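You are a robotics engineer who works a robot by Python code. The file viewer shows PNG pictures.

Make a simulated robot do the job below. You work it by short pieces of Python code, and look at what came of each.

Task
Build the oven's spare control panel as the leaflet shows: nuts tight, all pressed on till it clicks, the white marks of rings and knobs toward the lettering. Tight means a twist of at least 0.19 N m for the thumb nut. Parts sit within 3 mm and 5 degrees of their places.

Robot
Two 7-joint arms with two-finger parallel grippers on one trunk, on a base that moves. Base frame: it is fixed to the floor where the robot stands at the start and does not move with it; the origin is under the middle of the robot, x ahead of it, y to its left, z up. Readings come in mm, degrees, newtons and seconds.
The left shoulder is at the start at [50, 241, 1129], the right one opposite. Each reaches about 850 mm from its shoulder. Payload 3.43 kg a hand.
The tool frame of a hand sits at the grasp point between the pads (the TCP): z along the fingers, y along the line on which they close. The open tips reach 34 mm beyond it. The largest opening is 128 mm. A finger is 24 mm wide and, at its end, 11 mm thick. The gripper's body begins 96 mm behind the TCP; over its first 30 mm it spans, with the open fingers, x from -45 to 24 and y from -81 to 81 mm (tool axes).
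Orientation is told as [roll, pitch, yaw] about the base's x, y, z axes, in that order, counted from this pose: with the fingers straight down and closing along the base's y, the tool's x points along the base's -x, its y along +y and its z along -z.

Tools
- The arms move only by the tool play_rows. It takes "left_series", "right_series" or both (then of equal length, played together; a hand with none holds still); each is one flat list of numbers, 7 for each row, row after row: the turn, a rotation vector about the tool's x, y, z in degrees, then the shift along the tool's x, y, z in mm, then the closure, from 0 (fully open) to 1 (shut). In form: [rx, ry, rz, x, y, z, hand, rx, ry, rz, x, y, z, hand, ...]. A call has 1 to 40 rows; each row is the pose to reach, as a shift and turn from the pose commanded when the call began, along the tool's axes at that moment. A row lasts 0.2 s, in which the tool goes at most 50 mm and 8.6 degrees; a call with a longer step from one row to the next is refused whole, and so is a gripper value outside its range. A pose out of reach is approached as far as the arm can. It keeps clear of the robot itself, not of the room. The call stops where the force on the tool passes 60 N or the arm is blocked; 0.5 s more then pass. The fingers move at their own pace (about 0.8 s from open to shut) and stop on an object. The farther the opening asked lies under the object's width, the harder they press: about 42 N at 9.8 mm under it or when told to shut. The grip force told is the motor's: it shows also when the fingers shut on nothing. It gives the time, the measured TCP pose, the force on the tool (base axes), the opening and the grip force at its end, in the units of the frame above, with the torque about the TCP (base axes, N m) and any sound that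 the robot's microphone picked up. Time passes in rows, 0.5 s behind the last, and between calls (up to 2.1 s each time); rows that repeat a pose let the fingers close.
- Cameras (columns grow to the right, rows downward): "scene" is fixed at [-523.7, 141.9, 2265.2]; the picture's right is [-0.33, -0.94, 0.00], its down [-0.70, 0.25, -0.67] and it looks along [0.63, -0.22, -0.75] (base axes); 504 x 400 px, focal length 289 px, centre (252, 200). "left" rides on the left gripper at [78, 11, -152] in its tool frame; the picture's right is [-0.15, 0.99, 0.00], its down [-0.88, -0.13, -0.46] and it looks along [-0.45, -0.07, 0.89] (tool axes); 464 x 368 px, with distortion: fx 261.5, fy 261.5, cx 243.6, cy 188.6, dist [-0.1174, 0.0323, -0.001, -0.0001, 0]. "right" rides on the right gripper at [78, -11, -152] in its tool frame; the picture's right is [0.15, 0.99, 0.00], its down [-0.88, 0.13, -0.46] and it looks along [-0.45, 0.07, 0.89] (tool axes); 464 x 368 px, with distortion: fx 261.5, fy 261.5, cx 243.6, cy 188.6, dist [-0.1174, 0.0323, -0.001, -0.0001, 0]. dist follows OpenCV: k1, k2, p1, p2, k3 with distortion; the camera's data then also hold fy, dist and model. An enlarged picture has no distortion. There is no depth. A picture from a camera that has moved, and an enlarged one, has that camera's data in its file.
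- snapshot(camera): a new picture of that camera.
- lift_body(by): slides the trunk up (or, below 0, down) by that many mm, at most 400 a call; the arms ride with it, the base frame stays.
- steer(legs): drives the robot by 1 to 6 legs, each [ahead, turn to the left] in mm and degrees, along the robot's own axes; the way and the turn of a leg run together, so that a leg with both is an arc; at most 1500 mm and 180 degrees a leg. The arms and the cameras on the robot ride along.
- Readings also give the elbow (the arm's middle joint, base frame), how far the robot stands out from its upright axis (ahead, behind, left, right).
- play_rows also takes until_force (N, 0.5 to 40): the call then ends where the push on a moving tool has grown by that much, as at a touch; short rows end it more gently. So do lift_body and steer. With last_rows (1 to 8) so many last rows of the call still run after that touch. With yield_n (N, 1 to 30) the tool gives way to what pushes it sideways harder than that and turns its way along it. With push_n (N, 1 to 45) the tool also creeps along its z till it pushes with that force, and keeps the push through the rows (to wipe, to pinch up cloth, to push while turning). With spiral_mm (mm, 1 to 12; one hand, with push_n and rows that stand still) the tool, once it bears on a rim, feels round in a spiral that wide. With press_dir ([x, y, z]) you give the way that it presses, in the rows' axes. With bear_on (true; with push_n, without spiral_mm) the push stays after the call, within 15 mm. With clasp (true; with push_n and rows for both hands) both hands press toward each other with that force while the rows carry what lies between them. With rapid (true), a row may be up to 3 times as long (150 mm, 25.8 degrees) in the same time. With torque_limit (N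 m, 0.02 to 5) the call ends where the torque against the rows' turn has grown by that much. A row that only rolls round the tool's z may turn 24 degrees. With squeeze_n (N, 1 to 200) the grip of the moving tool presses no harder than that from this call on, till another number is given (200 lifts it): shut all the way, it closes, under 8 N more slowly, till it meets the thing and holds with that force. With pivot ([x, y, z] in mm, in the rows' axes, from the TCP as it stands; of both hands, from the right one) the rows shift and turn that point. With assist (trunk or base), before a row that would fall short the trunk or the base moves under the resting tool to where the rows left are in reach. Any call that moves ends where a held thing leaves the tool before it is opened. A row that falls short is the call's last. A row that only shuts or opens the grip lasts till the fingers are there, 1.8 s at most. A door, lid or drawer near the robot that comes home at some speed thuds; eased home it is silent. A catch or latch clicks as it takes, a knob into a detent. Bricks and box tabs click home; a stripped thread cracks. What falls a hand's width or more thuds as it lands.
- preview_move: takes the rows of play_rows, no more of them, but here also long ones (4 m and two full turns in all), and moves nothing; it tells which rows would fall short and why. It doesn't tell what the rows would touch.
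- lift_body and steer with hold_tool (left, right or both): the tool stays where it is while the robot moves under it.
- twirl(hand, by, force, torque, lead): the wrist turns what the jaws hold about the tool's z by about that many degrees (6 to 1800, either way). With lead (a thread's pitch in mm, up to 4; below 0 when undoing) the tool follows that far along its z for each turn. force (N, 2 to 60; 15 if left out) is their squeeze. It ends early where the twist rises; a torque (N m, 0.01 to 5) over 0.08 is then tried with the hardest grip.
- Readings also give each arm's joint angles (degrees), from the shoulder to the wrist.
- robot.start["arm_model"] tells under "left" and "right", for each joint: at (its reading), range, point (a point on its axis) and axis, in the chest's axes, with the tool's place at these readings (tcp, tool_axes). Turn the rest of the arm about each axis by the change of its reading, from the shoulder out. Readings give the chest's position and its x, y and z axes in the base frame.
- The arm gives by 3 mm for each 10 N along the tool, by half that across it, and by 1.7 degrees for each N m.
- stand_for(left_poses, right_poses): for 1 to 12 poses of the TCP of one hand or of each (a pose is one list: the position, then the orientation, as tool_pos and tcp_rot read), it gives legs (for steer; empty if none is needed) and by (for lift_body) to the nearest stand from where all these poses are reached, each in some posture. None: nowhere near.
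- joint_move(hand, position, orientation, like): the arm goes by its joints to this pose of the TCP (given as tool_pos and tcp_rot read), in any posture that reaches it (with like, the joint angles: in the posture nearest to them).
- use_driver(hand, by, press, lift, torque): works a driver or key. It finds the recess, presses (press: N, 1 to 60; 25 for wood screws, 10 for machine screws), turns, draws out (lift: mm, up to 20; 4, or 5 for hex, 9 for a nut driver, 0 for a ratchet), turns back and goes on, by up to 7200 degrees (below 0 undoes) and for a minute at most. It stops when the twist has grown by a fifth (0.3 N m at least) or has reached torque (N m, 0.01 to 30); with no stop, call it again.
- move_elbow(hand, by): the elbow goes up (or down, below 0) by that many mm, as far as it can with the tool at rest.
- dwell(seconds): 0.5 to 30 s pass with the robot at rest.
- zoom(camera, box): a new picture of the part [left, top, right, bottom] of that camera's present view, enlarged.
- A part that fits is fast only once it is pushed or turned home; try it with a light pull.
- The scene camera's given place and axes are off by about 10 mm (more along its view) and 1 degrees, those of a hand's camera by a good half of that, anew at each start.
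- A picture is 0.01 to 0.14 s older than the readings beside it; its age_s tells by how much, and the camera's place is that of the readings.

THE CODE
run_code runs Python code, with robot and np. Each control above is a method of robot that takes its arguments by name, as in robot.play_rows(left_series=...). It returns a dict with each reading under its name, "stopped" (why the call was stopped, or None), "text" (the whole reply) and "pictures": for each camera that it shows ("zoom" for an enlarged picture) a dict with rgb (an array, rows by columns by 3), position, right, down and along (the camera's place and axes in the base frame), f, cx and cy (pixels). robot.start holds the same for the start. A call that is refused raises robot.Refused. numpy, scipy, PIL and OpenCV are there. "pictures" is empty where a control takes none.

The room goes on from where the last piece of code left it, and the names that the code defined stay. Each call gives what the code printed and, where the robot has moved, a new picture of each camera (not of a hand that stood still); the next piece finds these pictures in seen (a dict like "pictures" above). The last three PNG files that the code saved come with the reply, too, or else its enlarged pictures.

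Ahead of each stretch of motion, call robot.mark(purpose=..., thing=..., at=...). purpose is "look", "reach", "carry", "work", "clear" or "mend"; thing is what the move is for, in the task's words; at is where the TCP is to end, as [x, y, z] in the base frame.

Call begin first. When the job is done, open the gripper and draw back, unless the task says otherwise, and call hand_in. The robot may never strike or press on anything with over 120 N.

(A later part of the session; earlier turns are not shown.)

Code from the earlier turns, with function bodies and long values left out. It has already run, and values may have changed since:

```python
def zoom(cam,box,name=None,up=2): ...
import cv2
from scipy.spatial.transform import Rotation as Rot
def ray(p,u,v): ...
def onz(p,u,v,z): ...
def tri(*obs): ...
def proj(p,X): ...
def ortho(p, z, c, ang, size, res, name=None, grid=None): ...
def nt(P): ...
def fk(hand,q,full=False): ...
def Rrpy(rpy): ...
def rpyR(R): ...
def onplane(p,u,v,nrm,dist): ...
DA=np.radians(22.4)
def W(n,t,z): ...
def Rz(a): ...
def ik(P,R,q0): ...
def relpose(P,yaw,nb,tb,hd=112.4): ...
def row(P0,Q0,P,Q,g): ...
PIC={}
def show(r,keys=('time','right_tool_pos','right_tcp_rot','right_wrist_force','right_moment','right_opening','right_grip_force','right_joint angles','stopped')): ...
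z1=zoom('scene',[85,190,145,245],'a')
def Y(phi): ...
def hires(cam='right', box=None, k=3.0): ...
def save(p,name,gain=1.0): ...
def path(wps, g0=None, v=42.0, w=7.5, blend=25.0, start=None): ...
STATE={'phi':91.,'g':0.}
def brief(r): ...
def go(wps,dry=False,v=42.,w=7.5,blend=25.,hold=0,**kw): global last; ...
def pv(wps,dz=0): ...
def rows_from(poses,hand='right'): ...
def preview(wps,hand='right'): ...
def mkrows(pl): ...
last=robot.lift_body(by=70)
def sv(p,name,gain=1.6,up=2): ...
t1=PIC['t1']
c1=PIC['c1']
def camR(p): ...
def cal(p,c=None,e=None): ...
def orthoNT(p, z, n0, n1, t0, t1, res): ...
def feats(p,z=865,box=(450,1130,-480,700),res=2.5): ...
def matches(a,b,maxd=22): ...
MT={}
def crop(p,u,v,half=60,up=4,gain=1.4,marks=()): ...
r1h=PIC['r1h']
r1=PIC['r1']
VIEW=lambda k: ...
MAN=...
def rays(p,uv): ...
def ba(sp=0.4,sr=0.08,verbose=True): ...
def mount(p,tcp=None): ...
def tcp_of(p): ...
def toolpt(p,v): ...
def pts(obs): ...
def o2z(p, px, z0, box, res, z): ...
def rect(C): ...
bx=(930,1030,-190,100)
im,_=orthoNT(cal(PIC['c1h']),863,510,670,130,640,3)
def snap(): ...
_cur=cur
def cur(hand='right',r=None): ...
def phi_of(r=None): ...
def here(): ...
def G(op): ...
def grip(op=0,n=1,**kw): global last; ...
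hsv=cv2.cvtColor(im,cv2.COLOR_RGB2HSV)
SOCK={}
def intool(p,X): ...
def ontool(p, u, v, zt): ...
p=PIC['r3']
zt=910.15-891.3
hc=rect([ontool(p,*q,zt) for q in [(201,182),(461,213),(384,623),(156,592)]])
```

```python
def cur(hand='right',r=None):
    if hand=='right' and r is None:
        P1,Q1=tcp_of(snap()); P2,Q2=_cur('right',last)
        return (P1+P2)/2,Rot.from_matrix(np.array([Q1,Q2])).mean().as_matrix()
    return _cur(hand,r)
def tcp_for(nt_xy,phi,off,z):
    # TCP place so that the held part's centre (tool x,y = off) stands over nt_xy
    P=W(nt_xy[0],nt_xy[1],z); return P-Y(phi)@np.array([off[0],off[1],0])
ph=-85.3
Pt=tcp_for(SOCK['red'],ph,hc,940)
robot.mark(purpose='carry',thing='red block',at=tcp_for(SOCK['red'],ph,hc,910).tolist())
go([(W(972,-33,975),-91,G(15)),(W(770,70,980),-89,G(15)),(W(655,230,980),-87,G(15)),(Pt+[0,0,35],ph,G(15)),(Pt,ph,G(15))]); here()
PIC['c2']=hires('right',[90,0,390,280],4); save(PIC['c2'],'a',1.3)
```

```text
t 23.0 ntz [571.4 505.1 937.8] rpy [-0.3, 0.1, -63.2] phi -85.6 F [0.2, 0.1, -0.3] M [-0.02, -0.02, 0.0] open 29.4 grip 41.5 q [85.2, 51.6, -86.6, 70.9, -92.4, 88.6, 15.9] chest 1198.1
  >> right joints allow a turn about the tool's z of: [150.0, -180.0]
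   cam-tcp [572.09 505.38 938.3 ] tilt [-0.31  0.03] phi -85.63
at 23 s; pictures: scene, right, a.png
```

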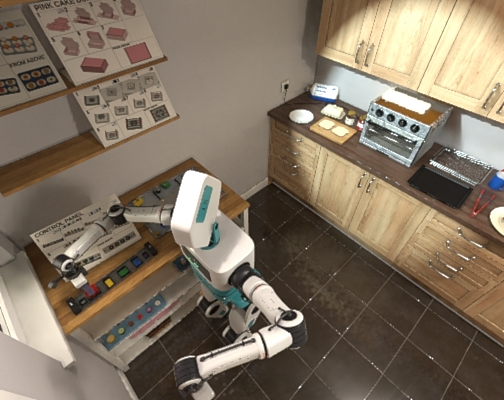

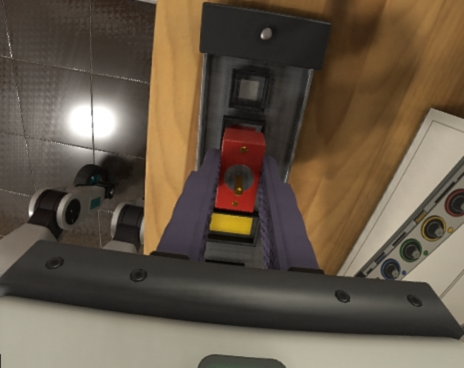

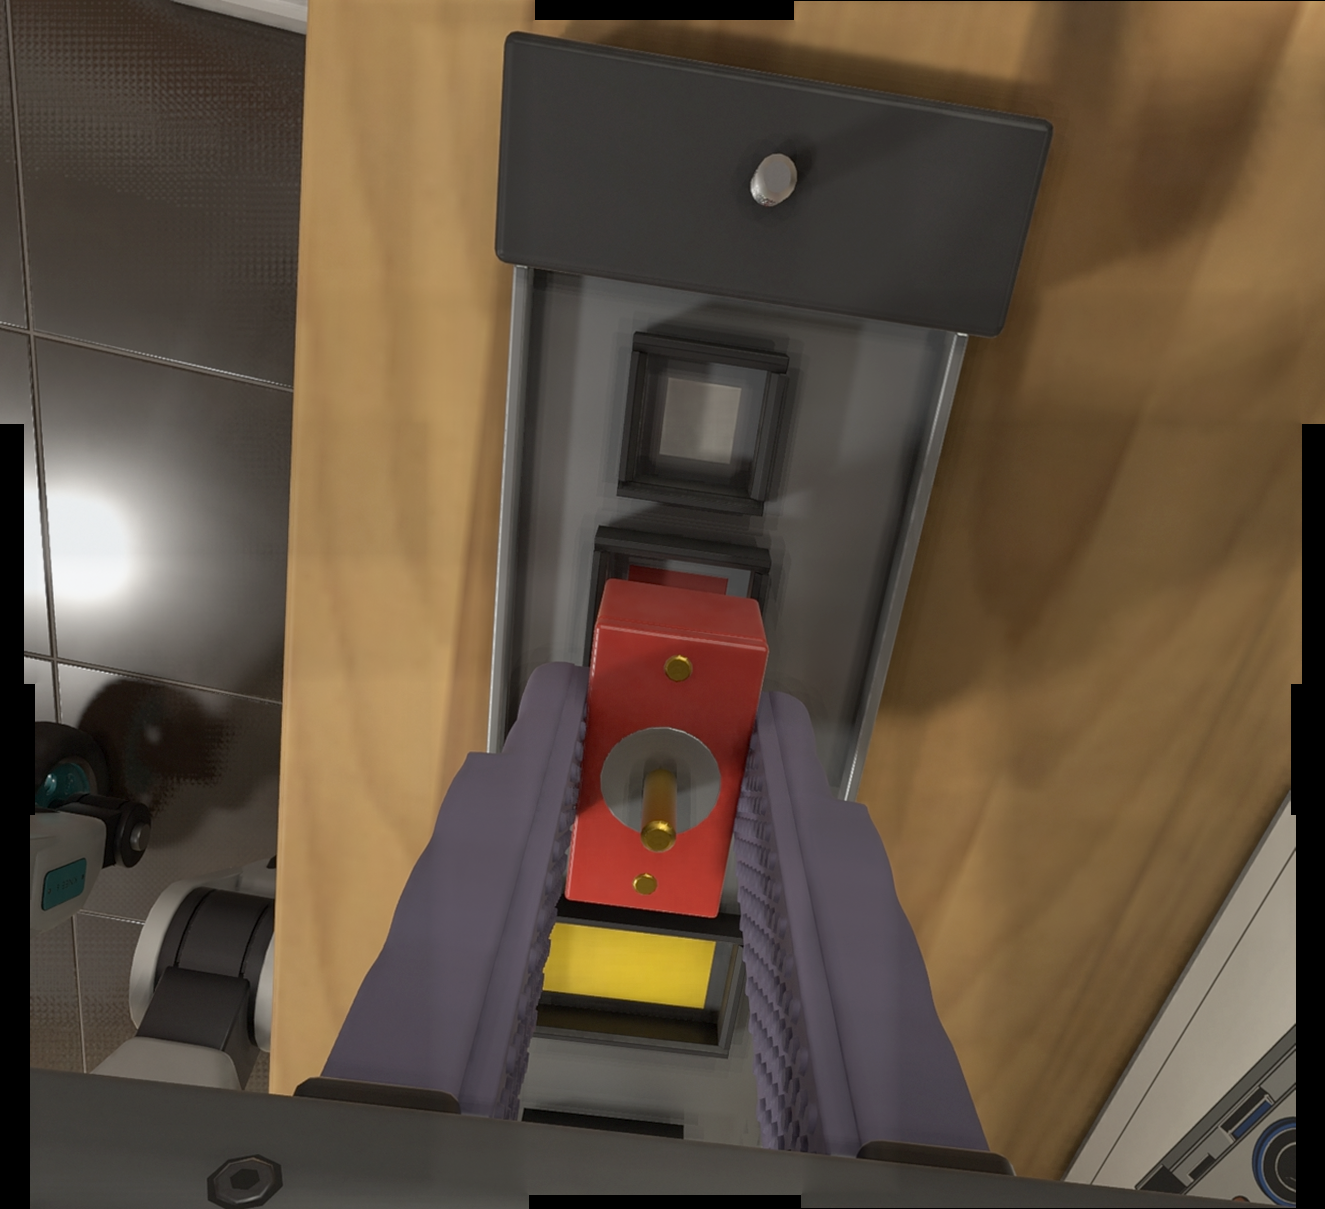

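```python
h=lambda n,u,v:(n,u/2,v/2)
MAN+=[[h('c1b',884,261),('c2',507,31)],[h('c1b',692,643),('c2',1054,120)],[h('c1b',565,626),('c2',1001,337)],[h('c1b',739,241),('c2',495,262)],[h('c1b',772,491),('c2',777,174)],[h('c1b',517,326),('c2',668,376)],[h('c1b',493,390),('c2',742,386)],[h('c1b',351,287),('c2',630,565)],[h('c1b',319,380),('c2',727,578)],[('c1',884,522),('c2',705,1008)]]
for a_,b_ in (('r1','r2'),('t1','r2')):
    m=matches(a_,b_); print(len(m)); 
    if len(m)>2: MT[a_,b_]=m
CAL,EV=ba(sp=0.7,sr=0.1)
for tr in MAN[6:]:
    X,e=tri(*[(cal(PIC[n],None,EV[VIEW(n)]),u,v) for n,u,v in tr]); print(nt(X),e, nt(onz(cal(PIC['c2']),*tr[1][1:],X[2])))
```

```text
29
8
s_ra t1 4 med abs 0.53
d0 c1 19 med abs 1.10
c1 t1 13 med abs 0.22
c1 r1 8 med abs 0.08
t1 r1 83 med abs 0.07
r1 r2 29 med abs 0.34
t1 r2 8 med abs 0.11
s_rb c1a 6 med abs 0.35
c1b c2 9 med abs 0.12
c1 c2 1 med abs 0.30
fingers [ 0.3  0.3 -0.3 -0.5  0.2 -0.  -0.2  0.6  0.1  0.1 -0.1 -0.3]
cal [ 3.13 -1.49 -3.57 -0.99 -0.11  0.08 11.73  0.47 34.15] 
sd  [0.37 0.69 1.37 0.15 0.09 0.07 0.14 0.31 0.97]
c1 [-0.01 -0.07  0.47  0.02 -0.09 -0.03]
c2 [ 0.28  0.01 -0.03 -0.02 -0.03  0.05]
d0 [ 0.15 -0.06 -0.03 -0.02 -0.01 -0.04]
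r1 [-0.53  0.14 -0.16  0.07  0.02 -0.01]
r2 [ 0.32 -0.2  -0.17 -0.03 -0.    0.01]
s [-1.   -1.02  2.13 -0.03  0.01  0.1 ]
t1 [-0.09  0.3  -0.32  0.02  0.01 -0.06]
[525.2 610.2 893.2] [0.1 0.1] [524.8 610.4 893.2]
[611.4 617.8 894.1] [0.1 0.1] [611.  618.  894.1]
[613.4 586.7 896.6] [0.3 0.3] [613.4 586.7 896.6]
[528.  578.7 895.4] [0.1 0.1] [527.7 578.9 895.4]
[569.6 599.7 912.3] [0. 0.] [569.2 599.9 912.3]
[560.  565.1 862.9] [0. 0.] [559.6 565.3 862.9]
[574.9 566.7 863.3] [0.1 0.1] [574.6 566.8 863.3]
[560.1 525.8 863.1] [0. 0.] [559.7 526.  863.1]
[581.5 527.8 863.4] [0. 0.] [581.1 528.  863.4]
[604.5 411.4 863.9] [0.1 0.1] [603.8 411.7 863.9]
at 23 s; pictures: none, as the robot has not moved
```

```python
p=PIC['c2']
hc=rect([ontool(p,*q,18.85) for q in [(596,628),(768,650),(717,918),(565,898)]])
Xb=nt(toolpt(p,[hc[0],hc[1],46.85])); print('block bottom centre',Xb)
SOCK['red']=np.array([572.3,502.9])
def rel(d,dphi=0,level=True):
    # target = present pose + desk-frame shift
    P,Q=cur(); return P+W(*d), phi_of()+dphi
def down(dxy,dphi,stages,g=None,dry=False,**kw):
    # stages: list of (dz total from now, step); the sideways correction is made within the first two rows
    global last
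    P,Q=cur(); ph=phi_of(); ph+=360*round((STATE['phi']-ph)/360)+dphi
    g=STATE['g'] if g is None else g
    zs=[];z=0
    for dz,st in stages:
        n=max(1,int(np.ceil(abs(dz-z)/st))); zs+=list(np.linspace(z,dz,n+1)[1:]); z=dz
    pl=[(P+W(dxy[0]*min(1,(i+1)/2),dxy[1]*min(1,(i+1)/2),z),ph,g) for i,z in enumerate(zs)]
    assert len(pl)<=40,len(pl)
    last=robot.play_rows(right_series=mkrows(pl),**kw); STATE['phi']=ph; STATE['g']=g; brief(last); here(); return last
# note: levelling the tilt moves the block's bottom too, so aim with the level pose
P,Q=tcp_of(p); tgt=nt(tcp_for(SOCK['red'],-85.3,hc,0)); d=tgt[:2]-nt(P)[:2]; print(d)
down(d,0.3,[(-16,5),(-32,2)],until_force=6)
```

```text
centre [-2.88  0.03] len1 29.9 ang 89.8  len2 55.2 ang 179.9
block bottom centre [572.8 502.8 892. ]
[-0.8  0.1]
t 25.7 ntz [571.7 504.2 908.9] rpy [0.4, -0.2, -62.6] phi -85.0 F [0.9, 0.1, 4.6] M [-0.1, 0.04, -0.03] open 29.4 grip 42.1 q [82.3, 51.1, -87.3, 70.6, -93.7, 85.5, 15.8] chest 1198.2
  >> right joints allow a turn about the tool's z of: [150.0, -180.0]
   cam-tcp [571.52 504.37 909.77] tilt [ 0.39 -0.16] phi -85.06
at 26 s; pictures: scene, right
```

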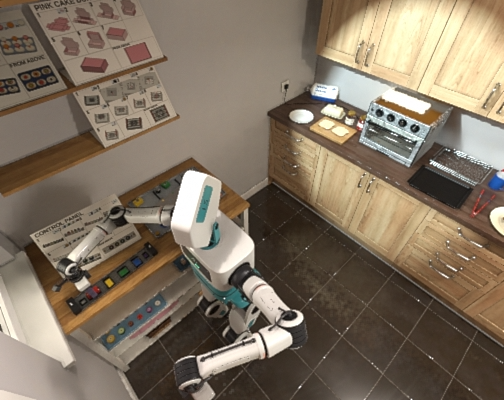

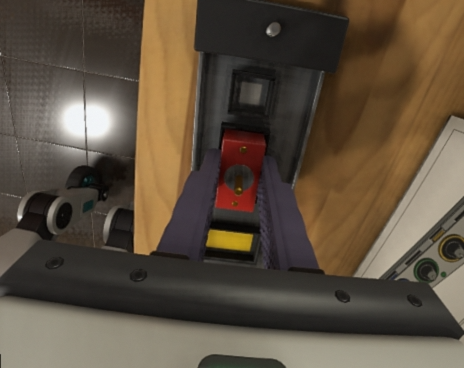

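```python
def press(n=20,rows=6,**kw):
    global last
    last=robot.play_rows(right_series=[0,0,0,0,0,0,STATE['g']]*rows,push_n=n,**kw); brief(last); here(); return last
robot.mark(purpose='work',thing='red block',at=tcp_for(SOCK['red'],-85.3,hc,909).tolist())
press(20,5); print(last.keys())
PIC['c3']=hires('right',[190,70,290,220],5); save(PIC['c3'],'a',1.5)
```

```text
t 26.9 ntz [571.6 504.3 908.8] rpy [0.4, -0.2, -62.6] phi -85.0 F [4.2, -1.0, 19.9] M [-0.33, -0.06, 0.04] open 29.4 grip 42.0 q [82.1, 50.8, -87.2, 69.9, -93.7, 85.4, 15.5] chest 1199.1
  >> right_mean force: [2.27, -0.77, 15.71]
  >> right joints allow a turn about the tool's z of: [150.0, -180.0]
   cam-tcp [571.43 504.51 909.6 ] tilt [ 0.34 -0.15] phi -85.08
dict_keys(['stopped', 'text', 'time', 'left_tool_pos', 'left_tcp_rot', 'left_wrist_force', 'left_mean force', 'left_moment', 'left_opening', 'left_grip_force', 'left_joint angles', 'left_elbow', 'right_tool_pos', 'right_tcp_rot', 'right_wrist_force', 'right_mean force', 'right_moment', 'right_opening', 'right_grip_force', 'right_joint angles', 'right_elbow', "right joints allow a turn about the tool's z of", 'trunk travel left (down, up)', 'robot x, y, heading', 'stands out', 'chest position', 'chest axes', 'pictures'])
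at 27 s; pictures: scene, a.png
```

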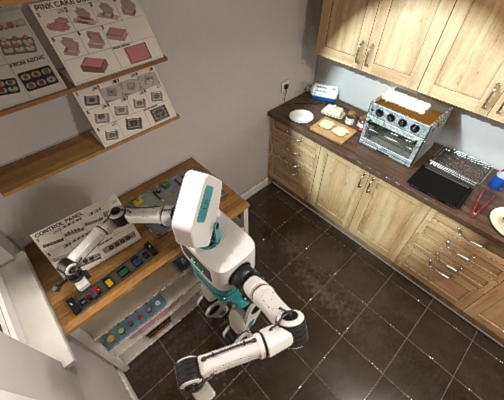

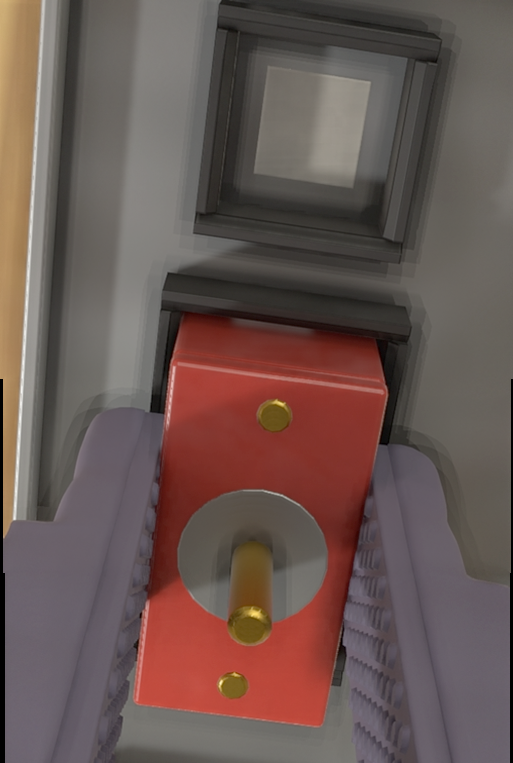

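```python
p=PIC['c2']
for zt in (44,46,48,50):
    print(zt,[ontool(p,*q,zt) for q in [(607,579),(758,599)]],[ontool(p,*q,18.85) for q in [(596,628),(768,650)]])
p=PIC['c3']
print([ontool(p,*q,18.85) for q in [(173,362),(388,390),(323,727),(135,702)]])
for k,(a_,b_) in {'pad1':((267,66),(668,376)),'pad2':((370,79),(742,386)),'pad3':((353,188),(730,464)),'pad4':((254,174),(659,454))}.items():
    print(k,nt(onz(cal(p),*a_,863.1)),nt(onz(cal(PIC['c2']),*b_,863.1)))
print(last['text'])
```

```text
44 [array([ 26.2, -14.8,  44. ]), array([26.6, 14.4, 44. ])] [array([ 24.5, -14.9,  18.8]), array([24.9, 14.8, 18.8])]
46 [array([ 25.7, -14.8,  46. ]), array([26.1, 14.7, 46. ])] [array([ 24.5, -14.9,  18.8]), array([24.9, 14.8, 18.8])]
48 [array([ 25.1, -14.9,  48. ]), array([25.5, 14.9, 48. ])] [array([ 24.5, -14.9,  18.8]), array([24.9, 14.8, 18.8])]
50 [array([ 24.6, -15. ,  50. ]), array([25. , 15.1, 50. ])] [array([ 24.5, -14.9,  18.8]), array([24.9, 14.8, 18.8])]
[array([ 25. , -14.7,  18.8]), array([25.3, 14.9, 18.8]), array([-30.4,  15.1,  18.8]), array([-30.2, -14.7,  18.8])]
pad1 [559.1 564.9 863.1] [559.6 565.3 863.1]
pad2 [573.9 566.6 863.1] [574.6 566.8 863.1]
pad3 [575.4 551.4 863.1] [576.  551.5 863.1]
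pad4 [560.6 550.  863.1] [561.  550.2 863.1]
time: 26.9
left_tool_pos: [-304.5, 242.2, 1183.9]
left_tcp_rot: [-0.1, 0.0, 113.7]
left_wrist_force: [-0.4, -0.2, 0.0]
left_mean force: [0.02, -0.18, 0.02]
left_moment: [-0.03, -0.03, 0.02]
left_opening: 127.9
left_grip_force: 0.0
left_joint angles: [-15.2, 128.4, 29.4, 97.0, 127.9, -93.9, 23.6]
left_elbow: [-288.6, -55.6, 1388.4]
right_tool_pos: [336.3, 684.1, 908.8]
right_tcp_rot: [0.4, -0.2, -62.6]
right_wrist_force: [4.2, -1.0, 19.9]
right_mean force: [2.27, -0.77, 15.71]
right_moment: [-0.33, -0.06, 0.04]
right_opening: 29.4
right_grip_force: 42.0
right_joint angles: [82.1, 50.8, -87.2, 69.9, -93.7, 85.4, 15.5]
right_elbow: [522.0, 452.2, 1171.0]
right joints allow a turn about the tool's z of: [150.0, -180.0]
trunk travel left (down, up): [-370.0, 31.0]
robot x, y, heading: [199.4, 26.4, 113.9]
stands out: [647.0, 280.0, 552.0, 528.0]
chest position: [197.8, 25.8, 1199.1]
chest axes: [[-0.4008, 0.9161, 0.002], [-0.9161, -0.4008, -0.001], [-0.0002, -0.0022, 1.0]]
at 27 s; pictures: none, as the robot has not moved
```

```python
press(35,5)
```

```text
t 28.1 ntz [571.4 504.5 908.6] rpy [0.3, 0.1, -62.7] phi -85.1 F [5.9, -2.8, 35.1] M [-0.34, -0.16, 0.1] open 29.4 grip 42.3 q [81.9, 50.7, -87.1, 69.6, -93.8, 85.2, 15.3] chest 1199.0
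  >> right_mean force: [4.93, -2.72, 30.62]
  >> right joints allow a turn about the tool's z of: [150.0, -180.0]
   cam-tcp [570.94 503.9  909.28] tilt [0.36 0.09] phi -85.14
at 28 s; pictures: scene
```

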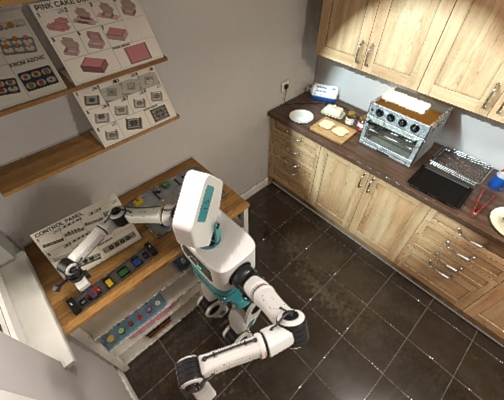

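```python
s=robot.snapshot(camera='right'); print(s['text'])
def pull(mm=3,n=3,lim=None):
    global last
    rows=[]
    for z in list(np.linspace(0,mm,n+1)[1:])+[mm]: rows+=[0,0,0,0,0,-float(z),STATE['g']]
    last=robot.play_rows(right_series=rows,**({'until_force':lim} if lim else {})); brief(last); here(); return last
pull(3,3);
```

```text
taken
t 29.0 ntz [571.4 504.8 908.6] rpy [0.3, 0.2, -62.7] phi -85.1 F [4.7, -2.2, 29.3] M [-0.32, -0.11, 0.08] open 29.4 grip 41.8 q [81.9, 50.8, -87.1, 69.8, -93.9, 85.2, 15.4] chest 1198.0
  >> right joints allow a turn about the tool's z of: [150.0, -180.0]
   cam-tcp [570.92 504.1  909.28] tilt [0.35 0.15] phi -85.12
at 29 s; pictures: scene
```

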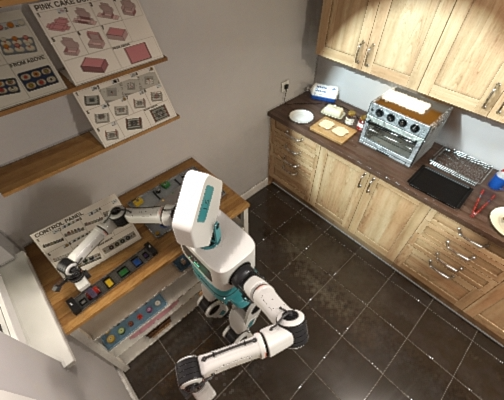

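```python
pull(13,4);
```

```text
t 30.1 ntz [572.4 505.2 910.2] rpy [0.2, 0.1, -62.7] phi -85.1 F [0.2, -0.1, 6.1] M [-0.03, 0.06, 0.0] open 29.4 grip 42.0 q [82.1, 51.2, -87.0, 70.6, -93.8, 85.4, 15.7] chest 1198.0
  >> right joints allow a turn about the tool's z of: [150.0, -180.0]
   cam-tcp [571.53 504.4  910.13] tilt [0.25 0.09] phi -85.10
at 30 s; pictures: scene
```

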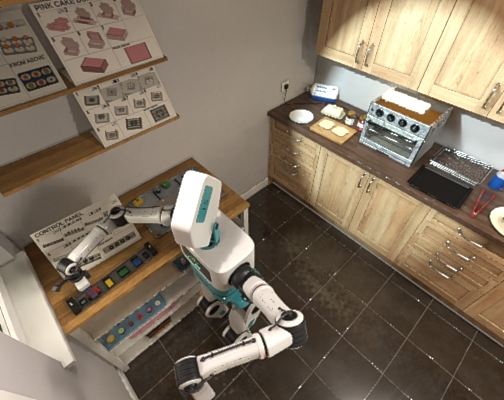

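```python
pull(6,3);
```

```text
t 31.1 ntz [572.6 505.  911.7] rpy [0.4, -0.1, -62.6] phi -85.0 F [-1.3, 0.8, -0.9] M [0.04, 0.0, 0.0] open 29.4 grip 42.0 q [82.4, 51.3, -87.0, 70.9, -93.9, 85.8, 15.9] chest 1198.2
  >> right joints allow a turn about the tool's z of: [150.0, -180.0]
   cam-tcp [572.58 504.68 911.88] tilt [ 0.42 -0.04] phi -85.08
at 31 s; pictures: scene
```

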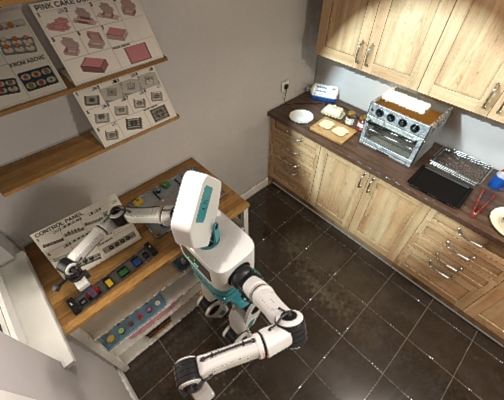

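```python
robot.mark(purpose='carry',thing='red block',at=tcp_for(SOCK['red'],-85.3,hc,910).tolist())
down([0,0],0,[(-4.5,1.5)])
def release(op,rows=2):
    global last
    last=robot.play_rows(right_series=[0,0,0,0,0,0,G(op)]*rows); STATE['g']=G(op); brief(last)
robot.mark(purpose='clear',thing='red block',at=W(572,505,975).tolist())
release(46,1)
robot.mark(purpose='reach',thing='yellow block',at=W(974.2,46.4,911).tolist())
P=nt(cur()[0])
go([(W(P[0],P[1],972),-85,G(46)),(W(655,230,980),-85,G(56)),(W(770,55,980),-84,G(56)),(W(870,5,980),-83,G(56)),(W(974.2,40,975),-82,G(56)),(W(974.2,46.4,945),-82,G(56))]); here()
PIC['y1']=hires('right',[150,60,330,280],4); save(PIC['y1'],'a',1.3)
```

```text
t 31.9 ntz [571.5 504.6 909.4] rpy [-0.2, 0.1, -62.5] phi -84.9 F [0.0, -0.4, 2.3] M [0.03, -0.05, 0.02] open 29.4 grip 41.5 q [82.0, 51.4, -86.8, 70.5, -93.5, 85.3, 15.4] chest 1198.3
  >> right joints allow a turn about the tool's z of: [150.0, -180.0]
   cam-tcp [571.87 504.67 909.61] tilt [-0.2   0.07] phi -85.02
t 32.7 ntz [571.7 503.7 906.6] rpy [-0.2, 0.1, -62.5] phi -84.9 F [0.6, 0.2, 0.6] M [0.03, -0.05, -0.02] open 46.4 grip 0.0 q [81.8, 51.4, -86.8, 70.6, -93.6, 85.1, 15.5] chest 1198.2
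  >> right_mean force: [0.21, -0.22, 2.0]
  >> right joints allow a turn about the tool's z of: [150.0, -180.0]
t 37.6 ntz [975.3  44.4 943.9] rpy [-0.2, 0.1, -59.7] phi -82.1 F [0.0, -0.3, -0.6] M [0.0, -0.01, 0.02] open 56.0 grip 0.0 q [91.3, 117.2, -94.4, 61.5, -88.9, 87.0, -62.3] chest 1199.6
  >> right joints allow a turn about the tool's z of: [230.0, -110.0]
   cam-tcp [975.15  44.68 944.3 ] tilt [-0.14  0.05] phi -82.18
at 38 s; pictures: scene, right, a.png
```

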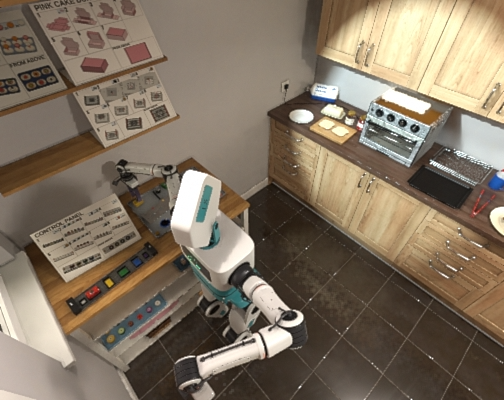

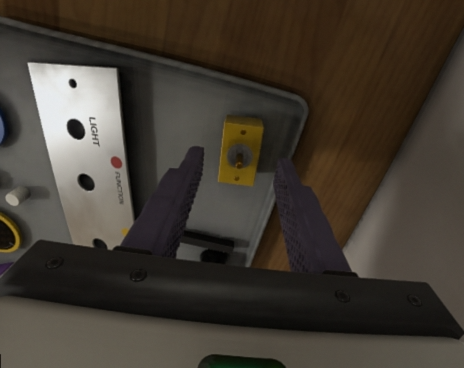

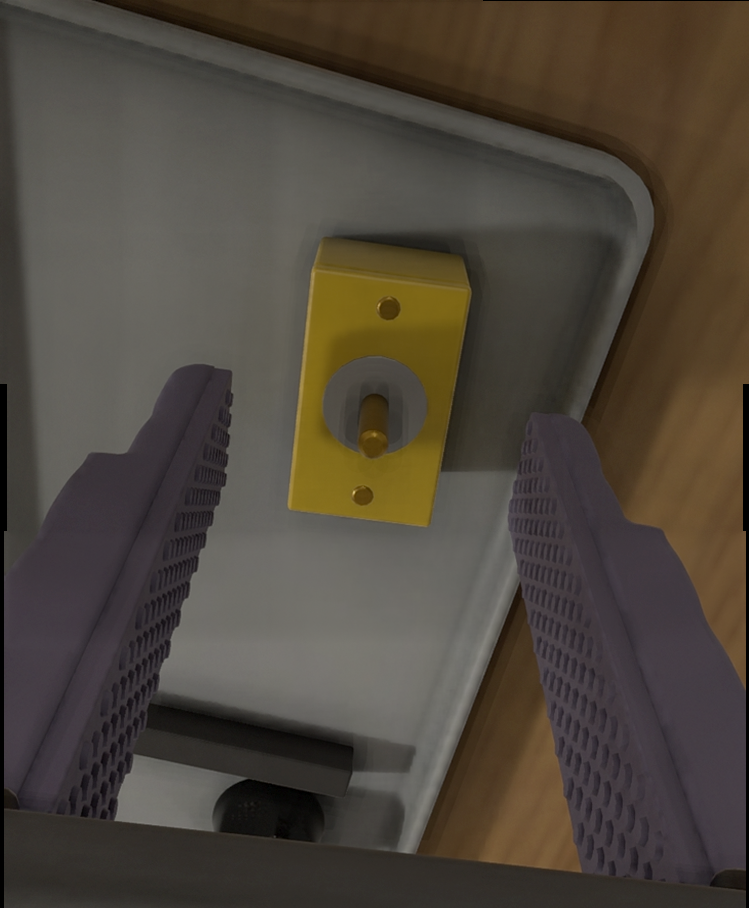

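```python
def wpt(p,uv,z): return nt(onz(cal(p),uv[0],uv[1],z))
def shift_to(p,xy,phi,off=(0,0)):
    # sideways shift and turn that bring the tool point `off` over xy, as seen in picture p
    P,Q=tcp_of(p); ph=(rpyR(Q)[2]-22.4); dphi=(phi-ph+180)%360-180
    Q2=Rz(dphi)@Q; d=np.array(xy)[:2]-nt(P+Q2@np.array([off[0],off[1],off[2] if len(off)>2 else 0]))[:2]
    return d,dphi
def down(dxy,dphi,stages,g=None,gend=None,**kw):
    # keeps the present tilt; sideways correction within the first two rows
    global last
    P,Q=cur(); g=STATE['g'] if g is None else g
    zs=[];z=0
    for dz,st in stages:
        n=max(1,int(np.ceil(abs(dz-z)/st))); zs+=list(np.linspace(z,dz,n+1)[1:]); z=dz
    k=max(2,int(np.ceil(abs(dphi)/7))); k=min(k,len(zs))
    pl=[(P+W(dxy[0]*min(1,(i+1)/k),dxy[1]*min(1,(i+1)/k),z),Rz(dphi*min(1,(i+1)/k))@Q,g) for i,z in enumerate(zs)]
    if gend is not None: pl+=[pl[-1],(pl[-1][0],pl[-1][1],gend)]; g=gend
    assert len(pl)<=40,len(pl)
    last=robot.play_rows(right_series=rows_from(pl),**kw); STATE['phi']+=dphi; STATE['g']=g; brief(last); here(); return last
p=PIC['y1']
c=rect([wpt(p,q,891.3) for q in [(312,268),(471,290),(430,528),(288,509)]])
d,dp=shift_to(p,c,-82.0,(0,0,53)); print(d,dp)
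down(d,dp,[(-25,13),(-33,5)],gend=G(16))
PIC['y2']=hires('right',[190,110,290,220],6); save(PIC['y2'],'a',1.3)
```

```text
centre [974.21  46.11] len1 31.9 ang 8.0  len2 54.0 ang -81.6
[-0.7  1.2] 0.26986727706236024
t 39.5 ntz [973.1  47.8 913.3] rpy [0.0, 0.1, -59.4] phi -81.8 F [0.2, 0.1, 0.9] M [0.03, -0.01, 0.01] open 31.2 grip 42.5 q [92.9, 116.9, -100.8, 61.6, -87.1, 82.1, -62.5] chest 1199.6
  >> right_mean force: [0.15, -0.05, -0.06]
  >> right joints allow a turn about the tool's z of: [230.0, -110.0]
   cam-tcp [972.95  47.95 913.79] tilt [0.03 0.1 ] phi -81.77
at 40 s; pictures: scene, right, a.png
```

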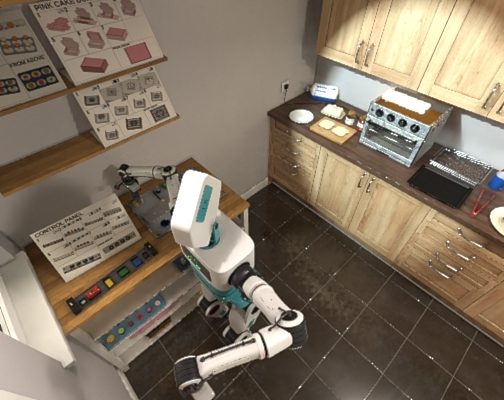

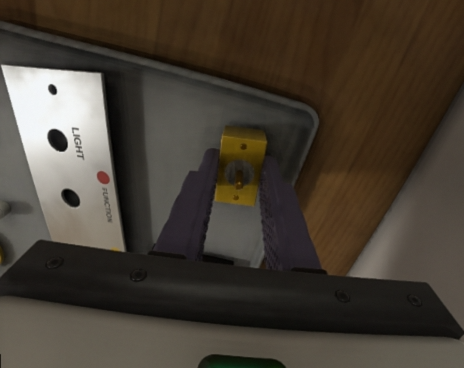

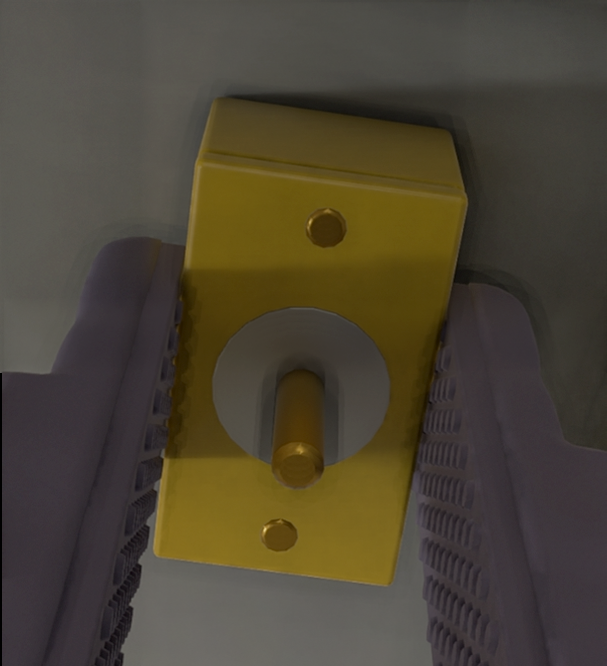

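```python
p=PIC['y2']; zt=913.6-891.3
hc=rect([ontool(p,*q,zt) for q in [(195,161),(469,194),(391,587),(153,556)]])
SOCK['yellow']=np.array([579.3,420.6]); ph=4.9
Pt=tcp_for(SOCK['yellow'],ph,hc,940)
robot.mark(purpose='carry',thing='yellow block',at=tcp_for(SOCK['yellow'],ph,hc,914).tolist())
g=STATE['g']
go([(W(972,42,975),-82,g),(W(870,10,982),-78,g),(W(765,65,982),-65,g),(W(655,230,982),-30,g),(Pt+[0,0,35],ph,g),(Pt,ph,g)]); here()
PIC['c4']=hires('right',[90,40,390,280],4); save(PIC['c4'],'a',1.3)
```

```text
centre [-0.16 -0.12] len1 31.7 ang 89.4  len2 53.8 ang 180.0
t 44.0 ntz [577.4 420.2 938.1] rpy [-0.1, 0.2, 27.3] phi 4.9 F [-0.3, -0.2, -0.7] M [-0.01, -0.04, -0.01] open 31.2 grip 42.1 q [83.0, 67.0, -85.8, 95.0, -92.7, 88.0, -65.7] chest 1199.8
  >> right joints allow a turn about the tool's z of: [230.0, -100.0]
   cam-tcp [578.05 420.47 938.37] tilt [-0.06  0.23] phi 4.86
at 44 s; pictures: scene, right, a.png
```

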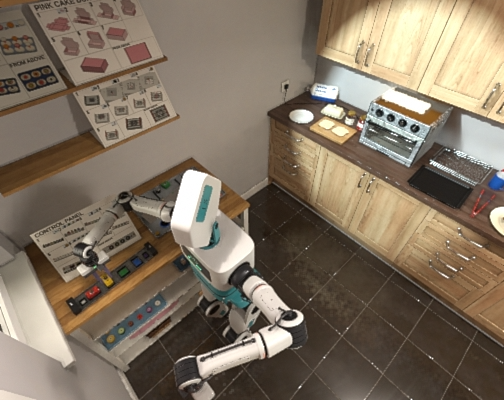

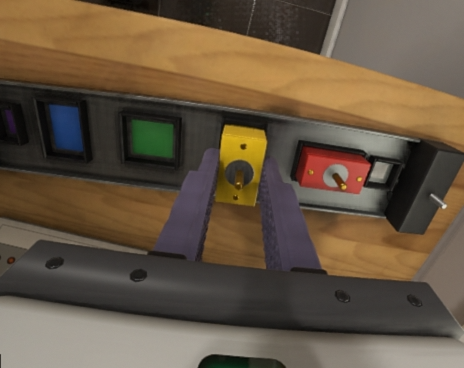

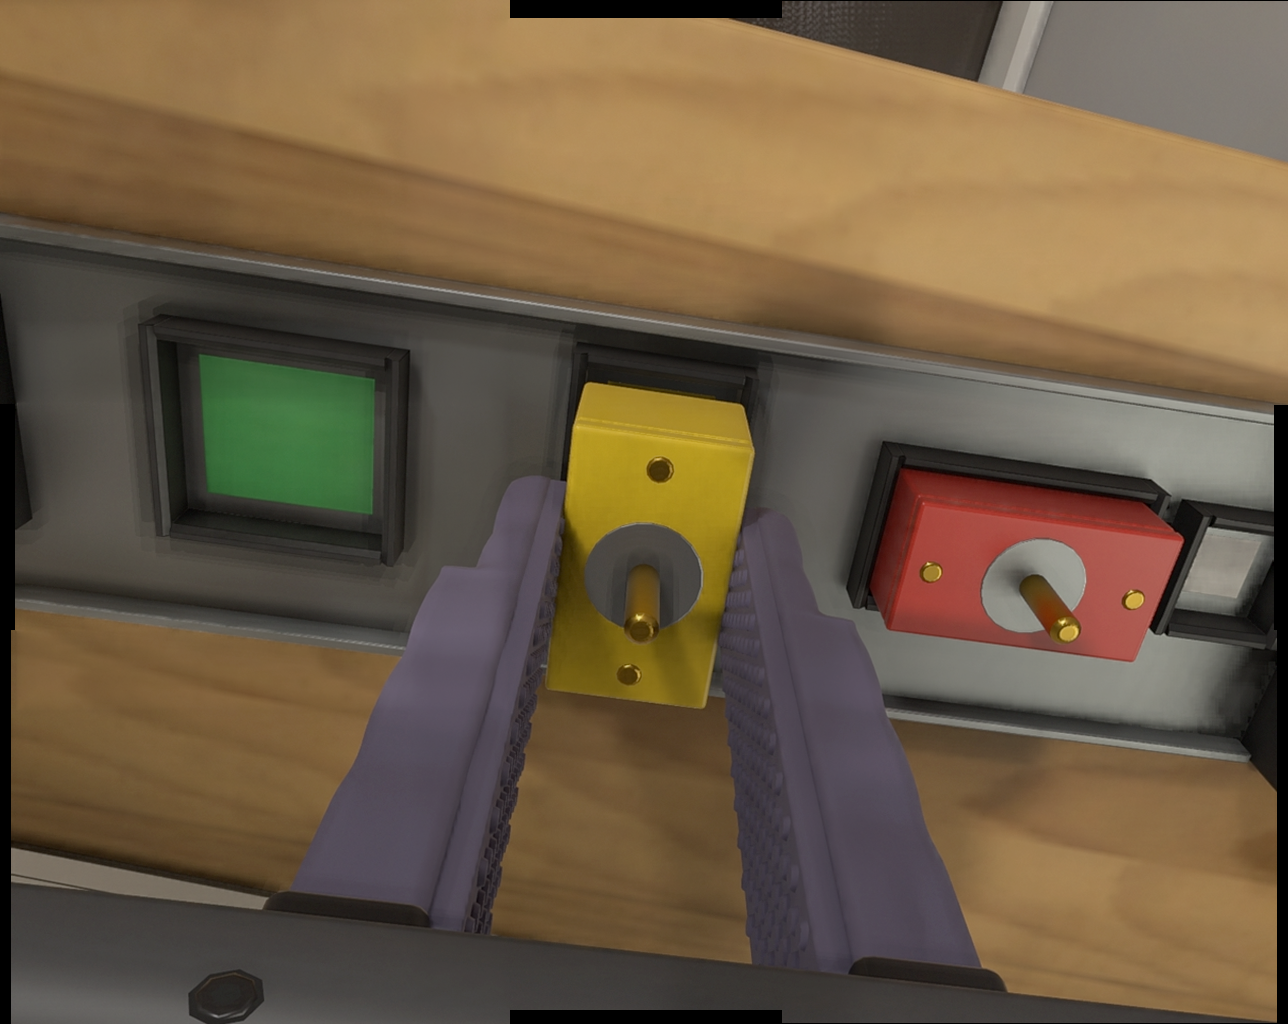

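```python
p=PIC['c4']
cg=rect([wpt(p,q,863.1) for q in [(199,354),(376,379),(373,515),(208,491)]])
print('red top',rect([wpt(p,q,893) for q in [(920,502),(1185,538),(1134,662),(887,629)]]))
tg=cg+np.array([579.1-585.9,420.3-339.0]); d,dp=shift_to(p,tg,4.6,(hc[0],hc[1],52)); print(tg,d,dp)
down(d,dp,[(-10,5),(-29,2.5)],until_force=6);
```

```text
centre [587.24 339.74] len1 38.1 ang 94.7  len2 31.9 ang 5.0
centre [572.4 502.6] len1 55.6 ang 95.0  len2 29.3 ang 5.3
red top [572.4 502.6]
[580.4 421. ] [1.8 0.4] -0.22593887882172226
t 46.5 ntz [579.5 421.4 914.4] rpy [-0.1, 0.3, 27.2] phi 4.8 F [-2.5, -1.8, 0.8] M [-0.04, 0.07, -0.01] open 31.2 grip 42.0 q [80.3, 66.7, -86.4, 93.9, -93.7, 84.9, -66.5] chest 1199.7
  >> right joints allow a turn about the tool's z of: [230.0, -100.0]
  >> stopped in row 10 (right hand): the force on the tool changed by as much as was asked; the commanded pose now lies on the row's line, as far along as the tool got
   cam-tcp [580.24 420.75 914.61] tilt [-0.07  0.33] phi 4.79
at 47 s; pictures: scene, right
```

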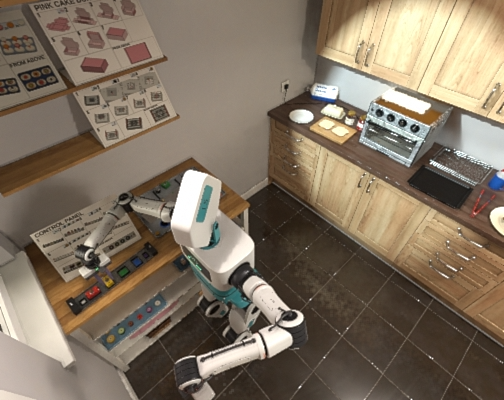

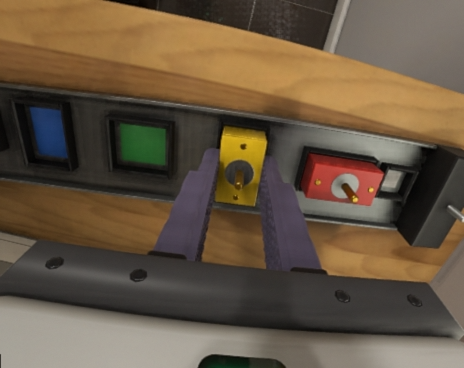

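```python
p=cal(r1h); cgb=rect([o2z(p,q,884,bx,5,891.3) for q in [(1209,130),(1435,65),(1490,259),(1267,324)]])
print(o2z(p,(1354,194),884,bx,5,892))
robot.mark(purpose='clear',thing='yellow block',at=W(580,421,975).tolist())
release(48,1)
robot.mark(purpose='reach',thing='green block',at=W(cgb[0],cgb[1],912).tolist())
P=nt(cur()[0]); g=G(60)
go([(W(P[0],P[1],972),4.8,G(48)),(W(665,230,980),-30,g),(W(800,30,980),-65,g),(W(cgb[0],cgb[1],975),-74,g),(W(cgb[0],cgb[1],948),-74,g)]); here()
PIC['g1']=hires('right',[0,0,464,300],3); save(PIC['g1'],'a',1.3)
```

```text
centre [ 990.03 -163.88] len1 45.4 ang -73.9  len2 39.2 ang -163.8
[ 990. -164.  892.]
t 47.4 ntz [581.3 420.6 913.5] rpy [-0.1, -0.1, 27.0] phi 4.6 F [-0.6, 0.1, -0.5] M [0.02, -0.02, 0.03] open 48.2 grip 0.1 q [80.3, 67.0, -86.5, 94.2, -94.2, 84.9, -66.0] chest 1199.8
  >> right_mean force: [-1.66, -0.44, 0.04]
  >> right joints allow a turn about the tool's z of: [230.0, -100.0]
t 52.2 ntz [ 987.5 -163.1  948. ] rpy [-0.2, -0.3, -51.6] phi -74.0 F [-0.9, 0.0, 0.2] M [0.01, -0.03, 0.01] open 59.5 grip 0.1 q [92.1, 129.6, -93.5, 43.8, -89.8, 87.8, -100.4] chest 1203.8
  >> right joints allow a turn about the tool's z of: [270.0, -70.0]
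   cam-tcp [ 988.44 -163.21  948.5 ] tilt [-0.15 -0.27] phi -74.08
at 52 s; pictures: scene, right, a.png
```

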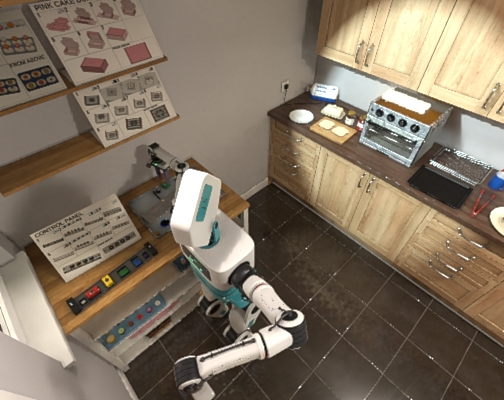

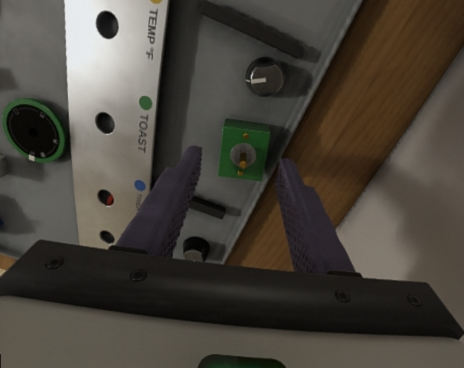

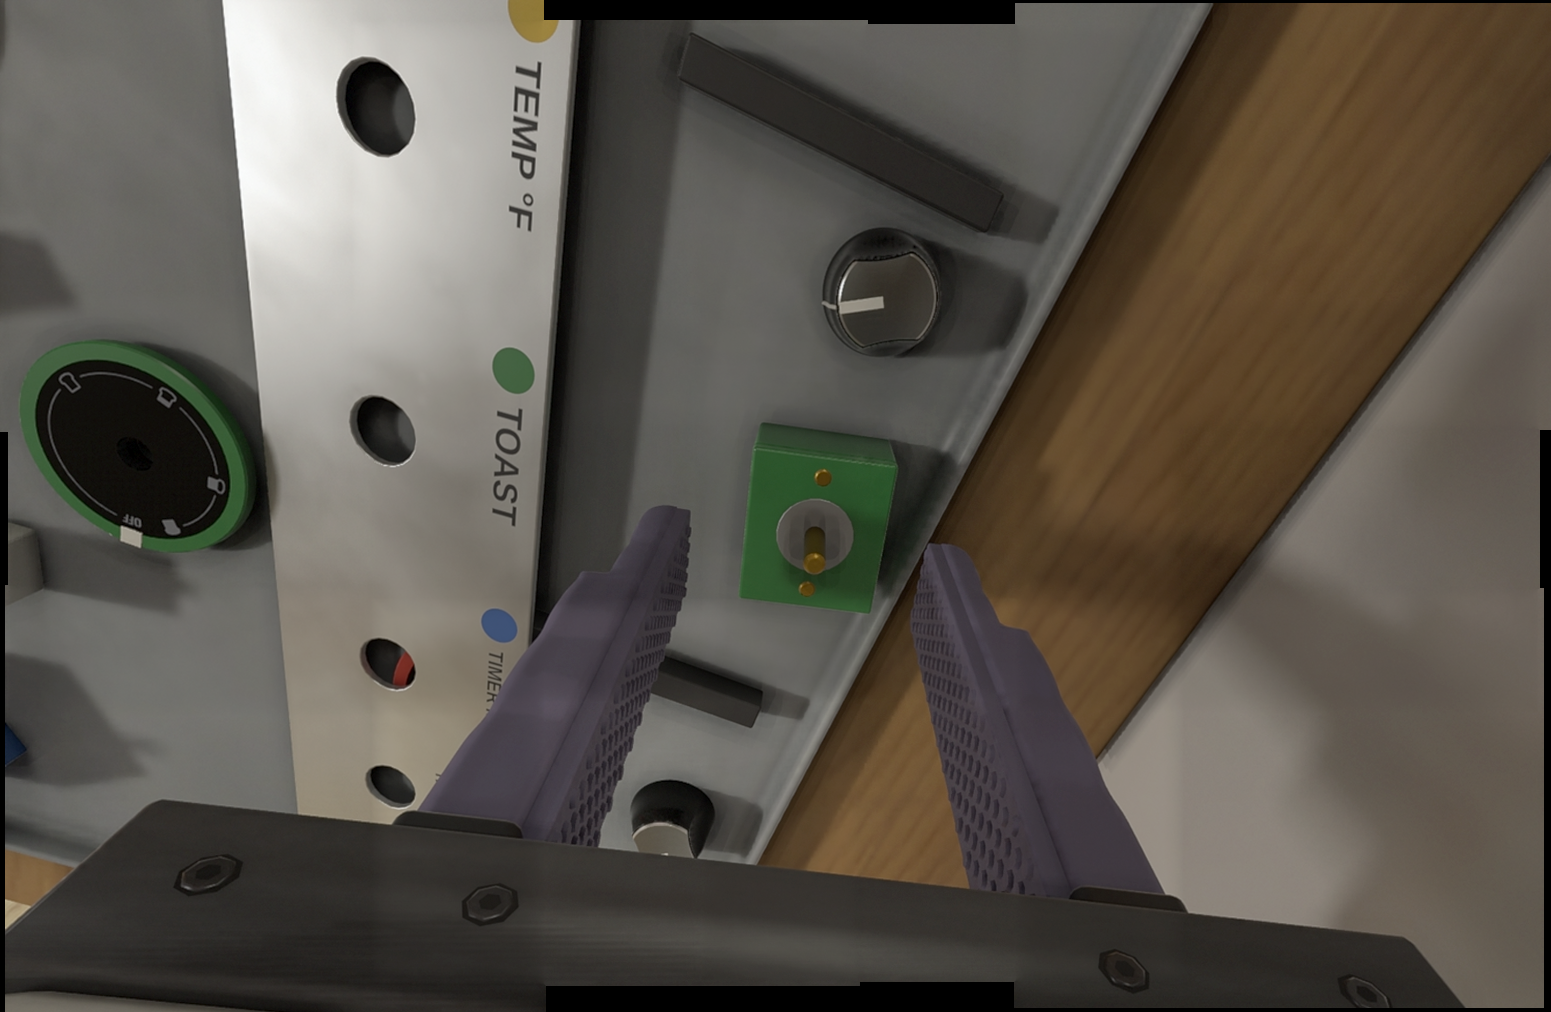

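```python
p=PIC['g1']
for z in (866,870,874,878):
    print(z,wpt(t1,(1270,565),z),wpt(t1,(1060,815),z),wpt(r1,(1040,208),z),wpt(r1,(900,748),z),wpt(p,(1100,215),z),wpt(p,(800,790),z))
c=rect([wpt(p,q,891.3) for q in [(753,448),(897,466),(871,613),(740,598)]])
d,dp=shift_to(p,c,-73.9,(0,0,57)); print(d,dp)
```

```text
866 [1028.8   41.3  866. ] [1033.9 -126.3  866. ] [1023.7   55.2  866. ] [1028.8 -144.7  866. ] [1027.4  -57.5  866. ] [1032.8 -268.3  866. ]
870 [1025.8   41.6  870. ] [1030.8 -124.   870. ] [1022.7   55.   870. ] [1027.7 -141.9  870. ] [1026.2  -58.   870. ] [1031.5 -265.2  870. ]
874 [1022.8   41.9  874. ] [1027.7 -121.7  874. ] [1021.7   54.8  874. ] [1026.7 -139.   874. ] [1025.1  -58.5  874. ] [1030.3 -262.2  874. ]
878 [1019.7   42.1  878. ] [1024.6 -119.5  878. ] [1020.7   54.6  878. ] [1025.6 -136.2  878. ] [1023.9  -59.   878. ] [1029.  -259.1  878. ]
centre [ 991.57 -162.05] len1 39.6 ang 17.1  len2 45.4 ang -72.9
[2.3 1.5] 0.25028035684783845
at 52 s; pictures: none, as the robot has not moved
```

```python
down(np.array(d)*0.7,dp,[(-26,13),(-34,4)],g=G(56),gend=G(24))
PIC['g2']=hires('right',[190,110,290,220],6); save(PIC['g2'],'a',1.3)
```

```text
t 53.9 ntz [ 991.3 -161.4  916.3] rpy [-0.2, -0.3, -51.2] phi -73.6 F [-0.9, 0.4, 1.8] M [-0.01, 0.03, -0.01] open 39.2 grip 42.3 q [96.6, 128.5, -99.0, 41.6, -90.2, 84.6, -101.7] chest 1203.8
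  >> right_mean force: [-0.02, -0.09, 0.03]
  >> right joints allow a turn about the tool's z of: [270.0, -70.0]
   cam-tcp [ 990.6  -162.07  916.22] tilt [-0.16 -0.32] phi -73.63
at 54 s; pictures: scene, right, a.png
```

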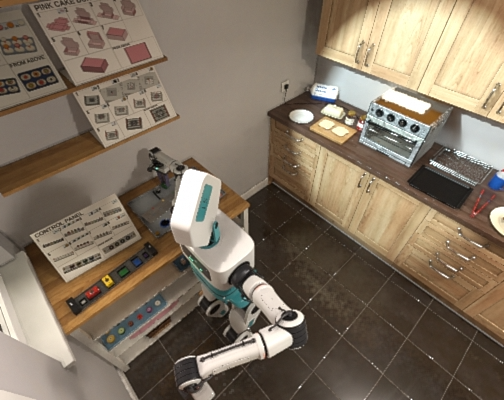

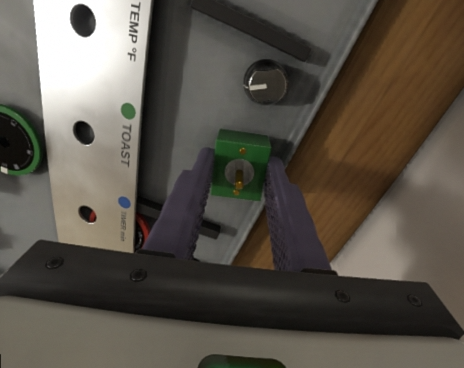

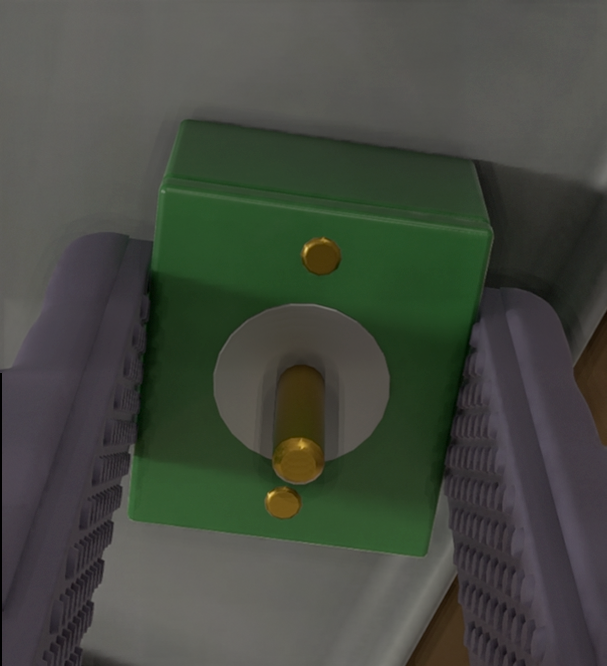

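```python
p=PIC['g2']; zt=916.2-891.3
hc=rect([ontool(p,*q,zt) for q in [(160,185),(495,230),(427,557),(129,520)]])
SOCK['green']=np.array([586.5,339.4]); ph=-85.3
Pt=tcp_for(SOCK['green'],ph,hc,943)
robot.mark(purpose='carry',thing='green block',at=tcp_for(SOCK['green'],ph,hc,917).tolist())
g=STATE['g']
go([(W(990,-162,965),-74,g),(W(800,30,978),-78,g),(W(660,225,978),-83,g),(Pt+[0,0,30],ph,g),(Pt,ph,g)]); here()
PIC['c5']=hires('right',[140,0,340,280],4); save(PIC['c5'],'a',1.3)
```

```text
centre [-0.61  0.11] len1 39.8 ang 89.6  len2 45.7 ang 179.8
t 58.4 ntz [586.5 343.1 943.7] rpy [0.0, 0.3, -63.2] phi -85.6 F [-0.1, -0.2, -1.0] M [0.02, 0.0, 0.0] open 39.2 grip 42.1 q [77.2, 81.0, -80.5, 112.9, -93.3, 87.6, 28.6] chest 1204.2
  >> right joints allow a turn about the tool's z of: [140.0, -200.0]
   cam-tcp [587.17 343.08 943.14] tilt [0.13 0.37] phi -85.59
at 58 s; pictures: scene, right, a.png
```

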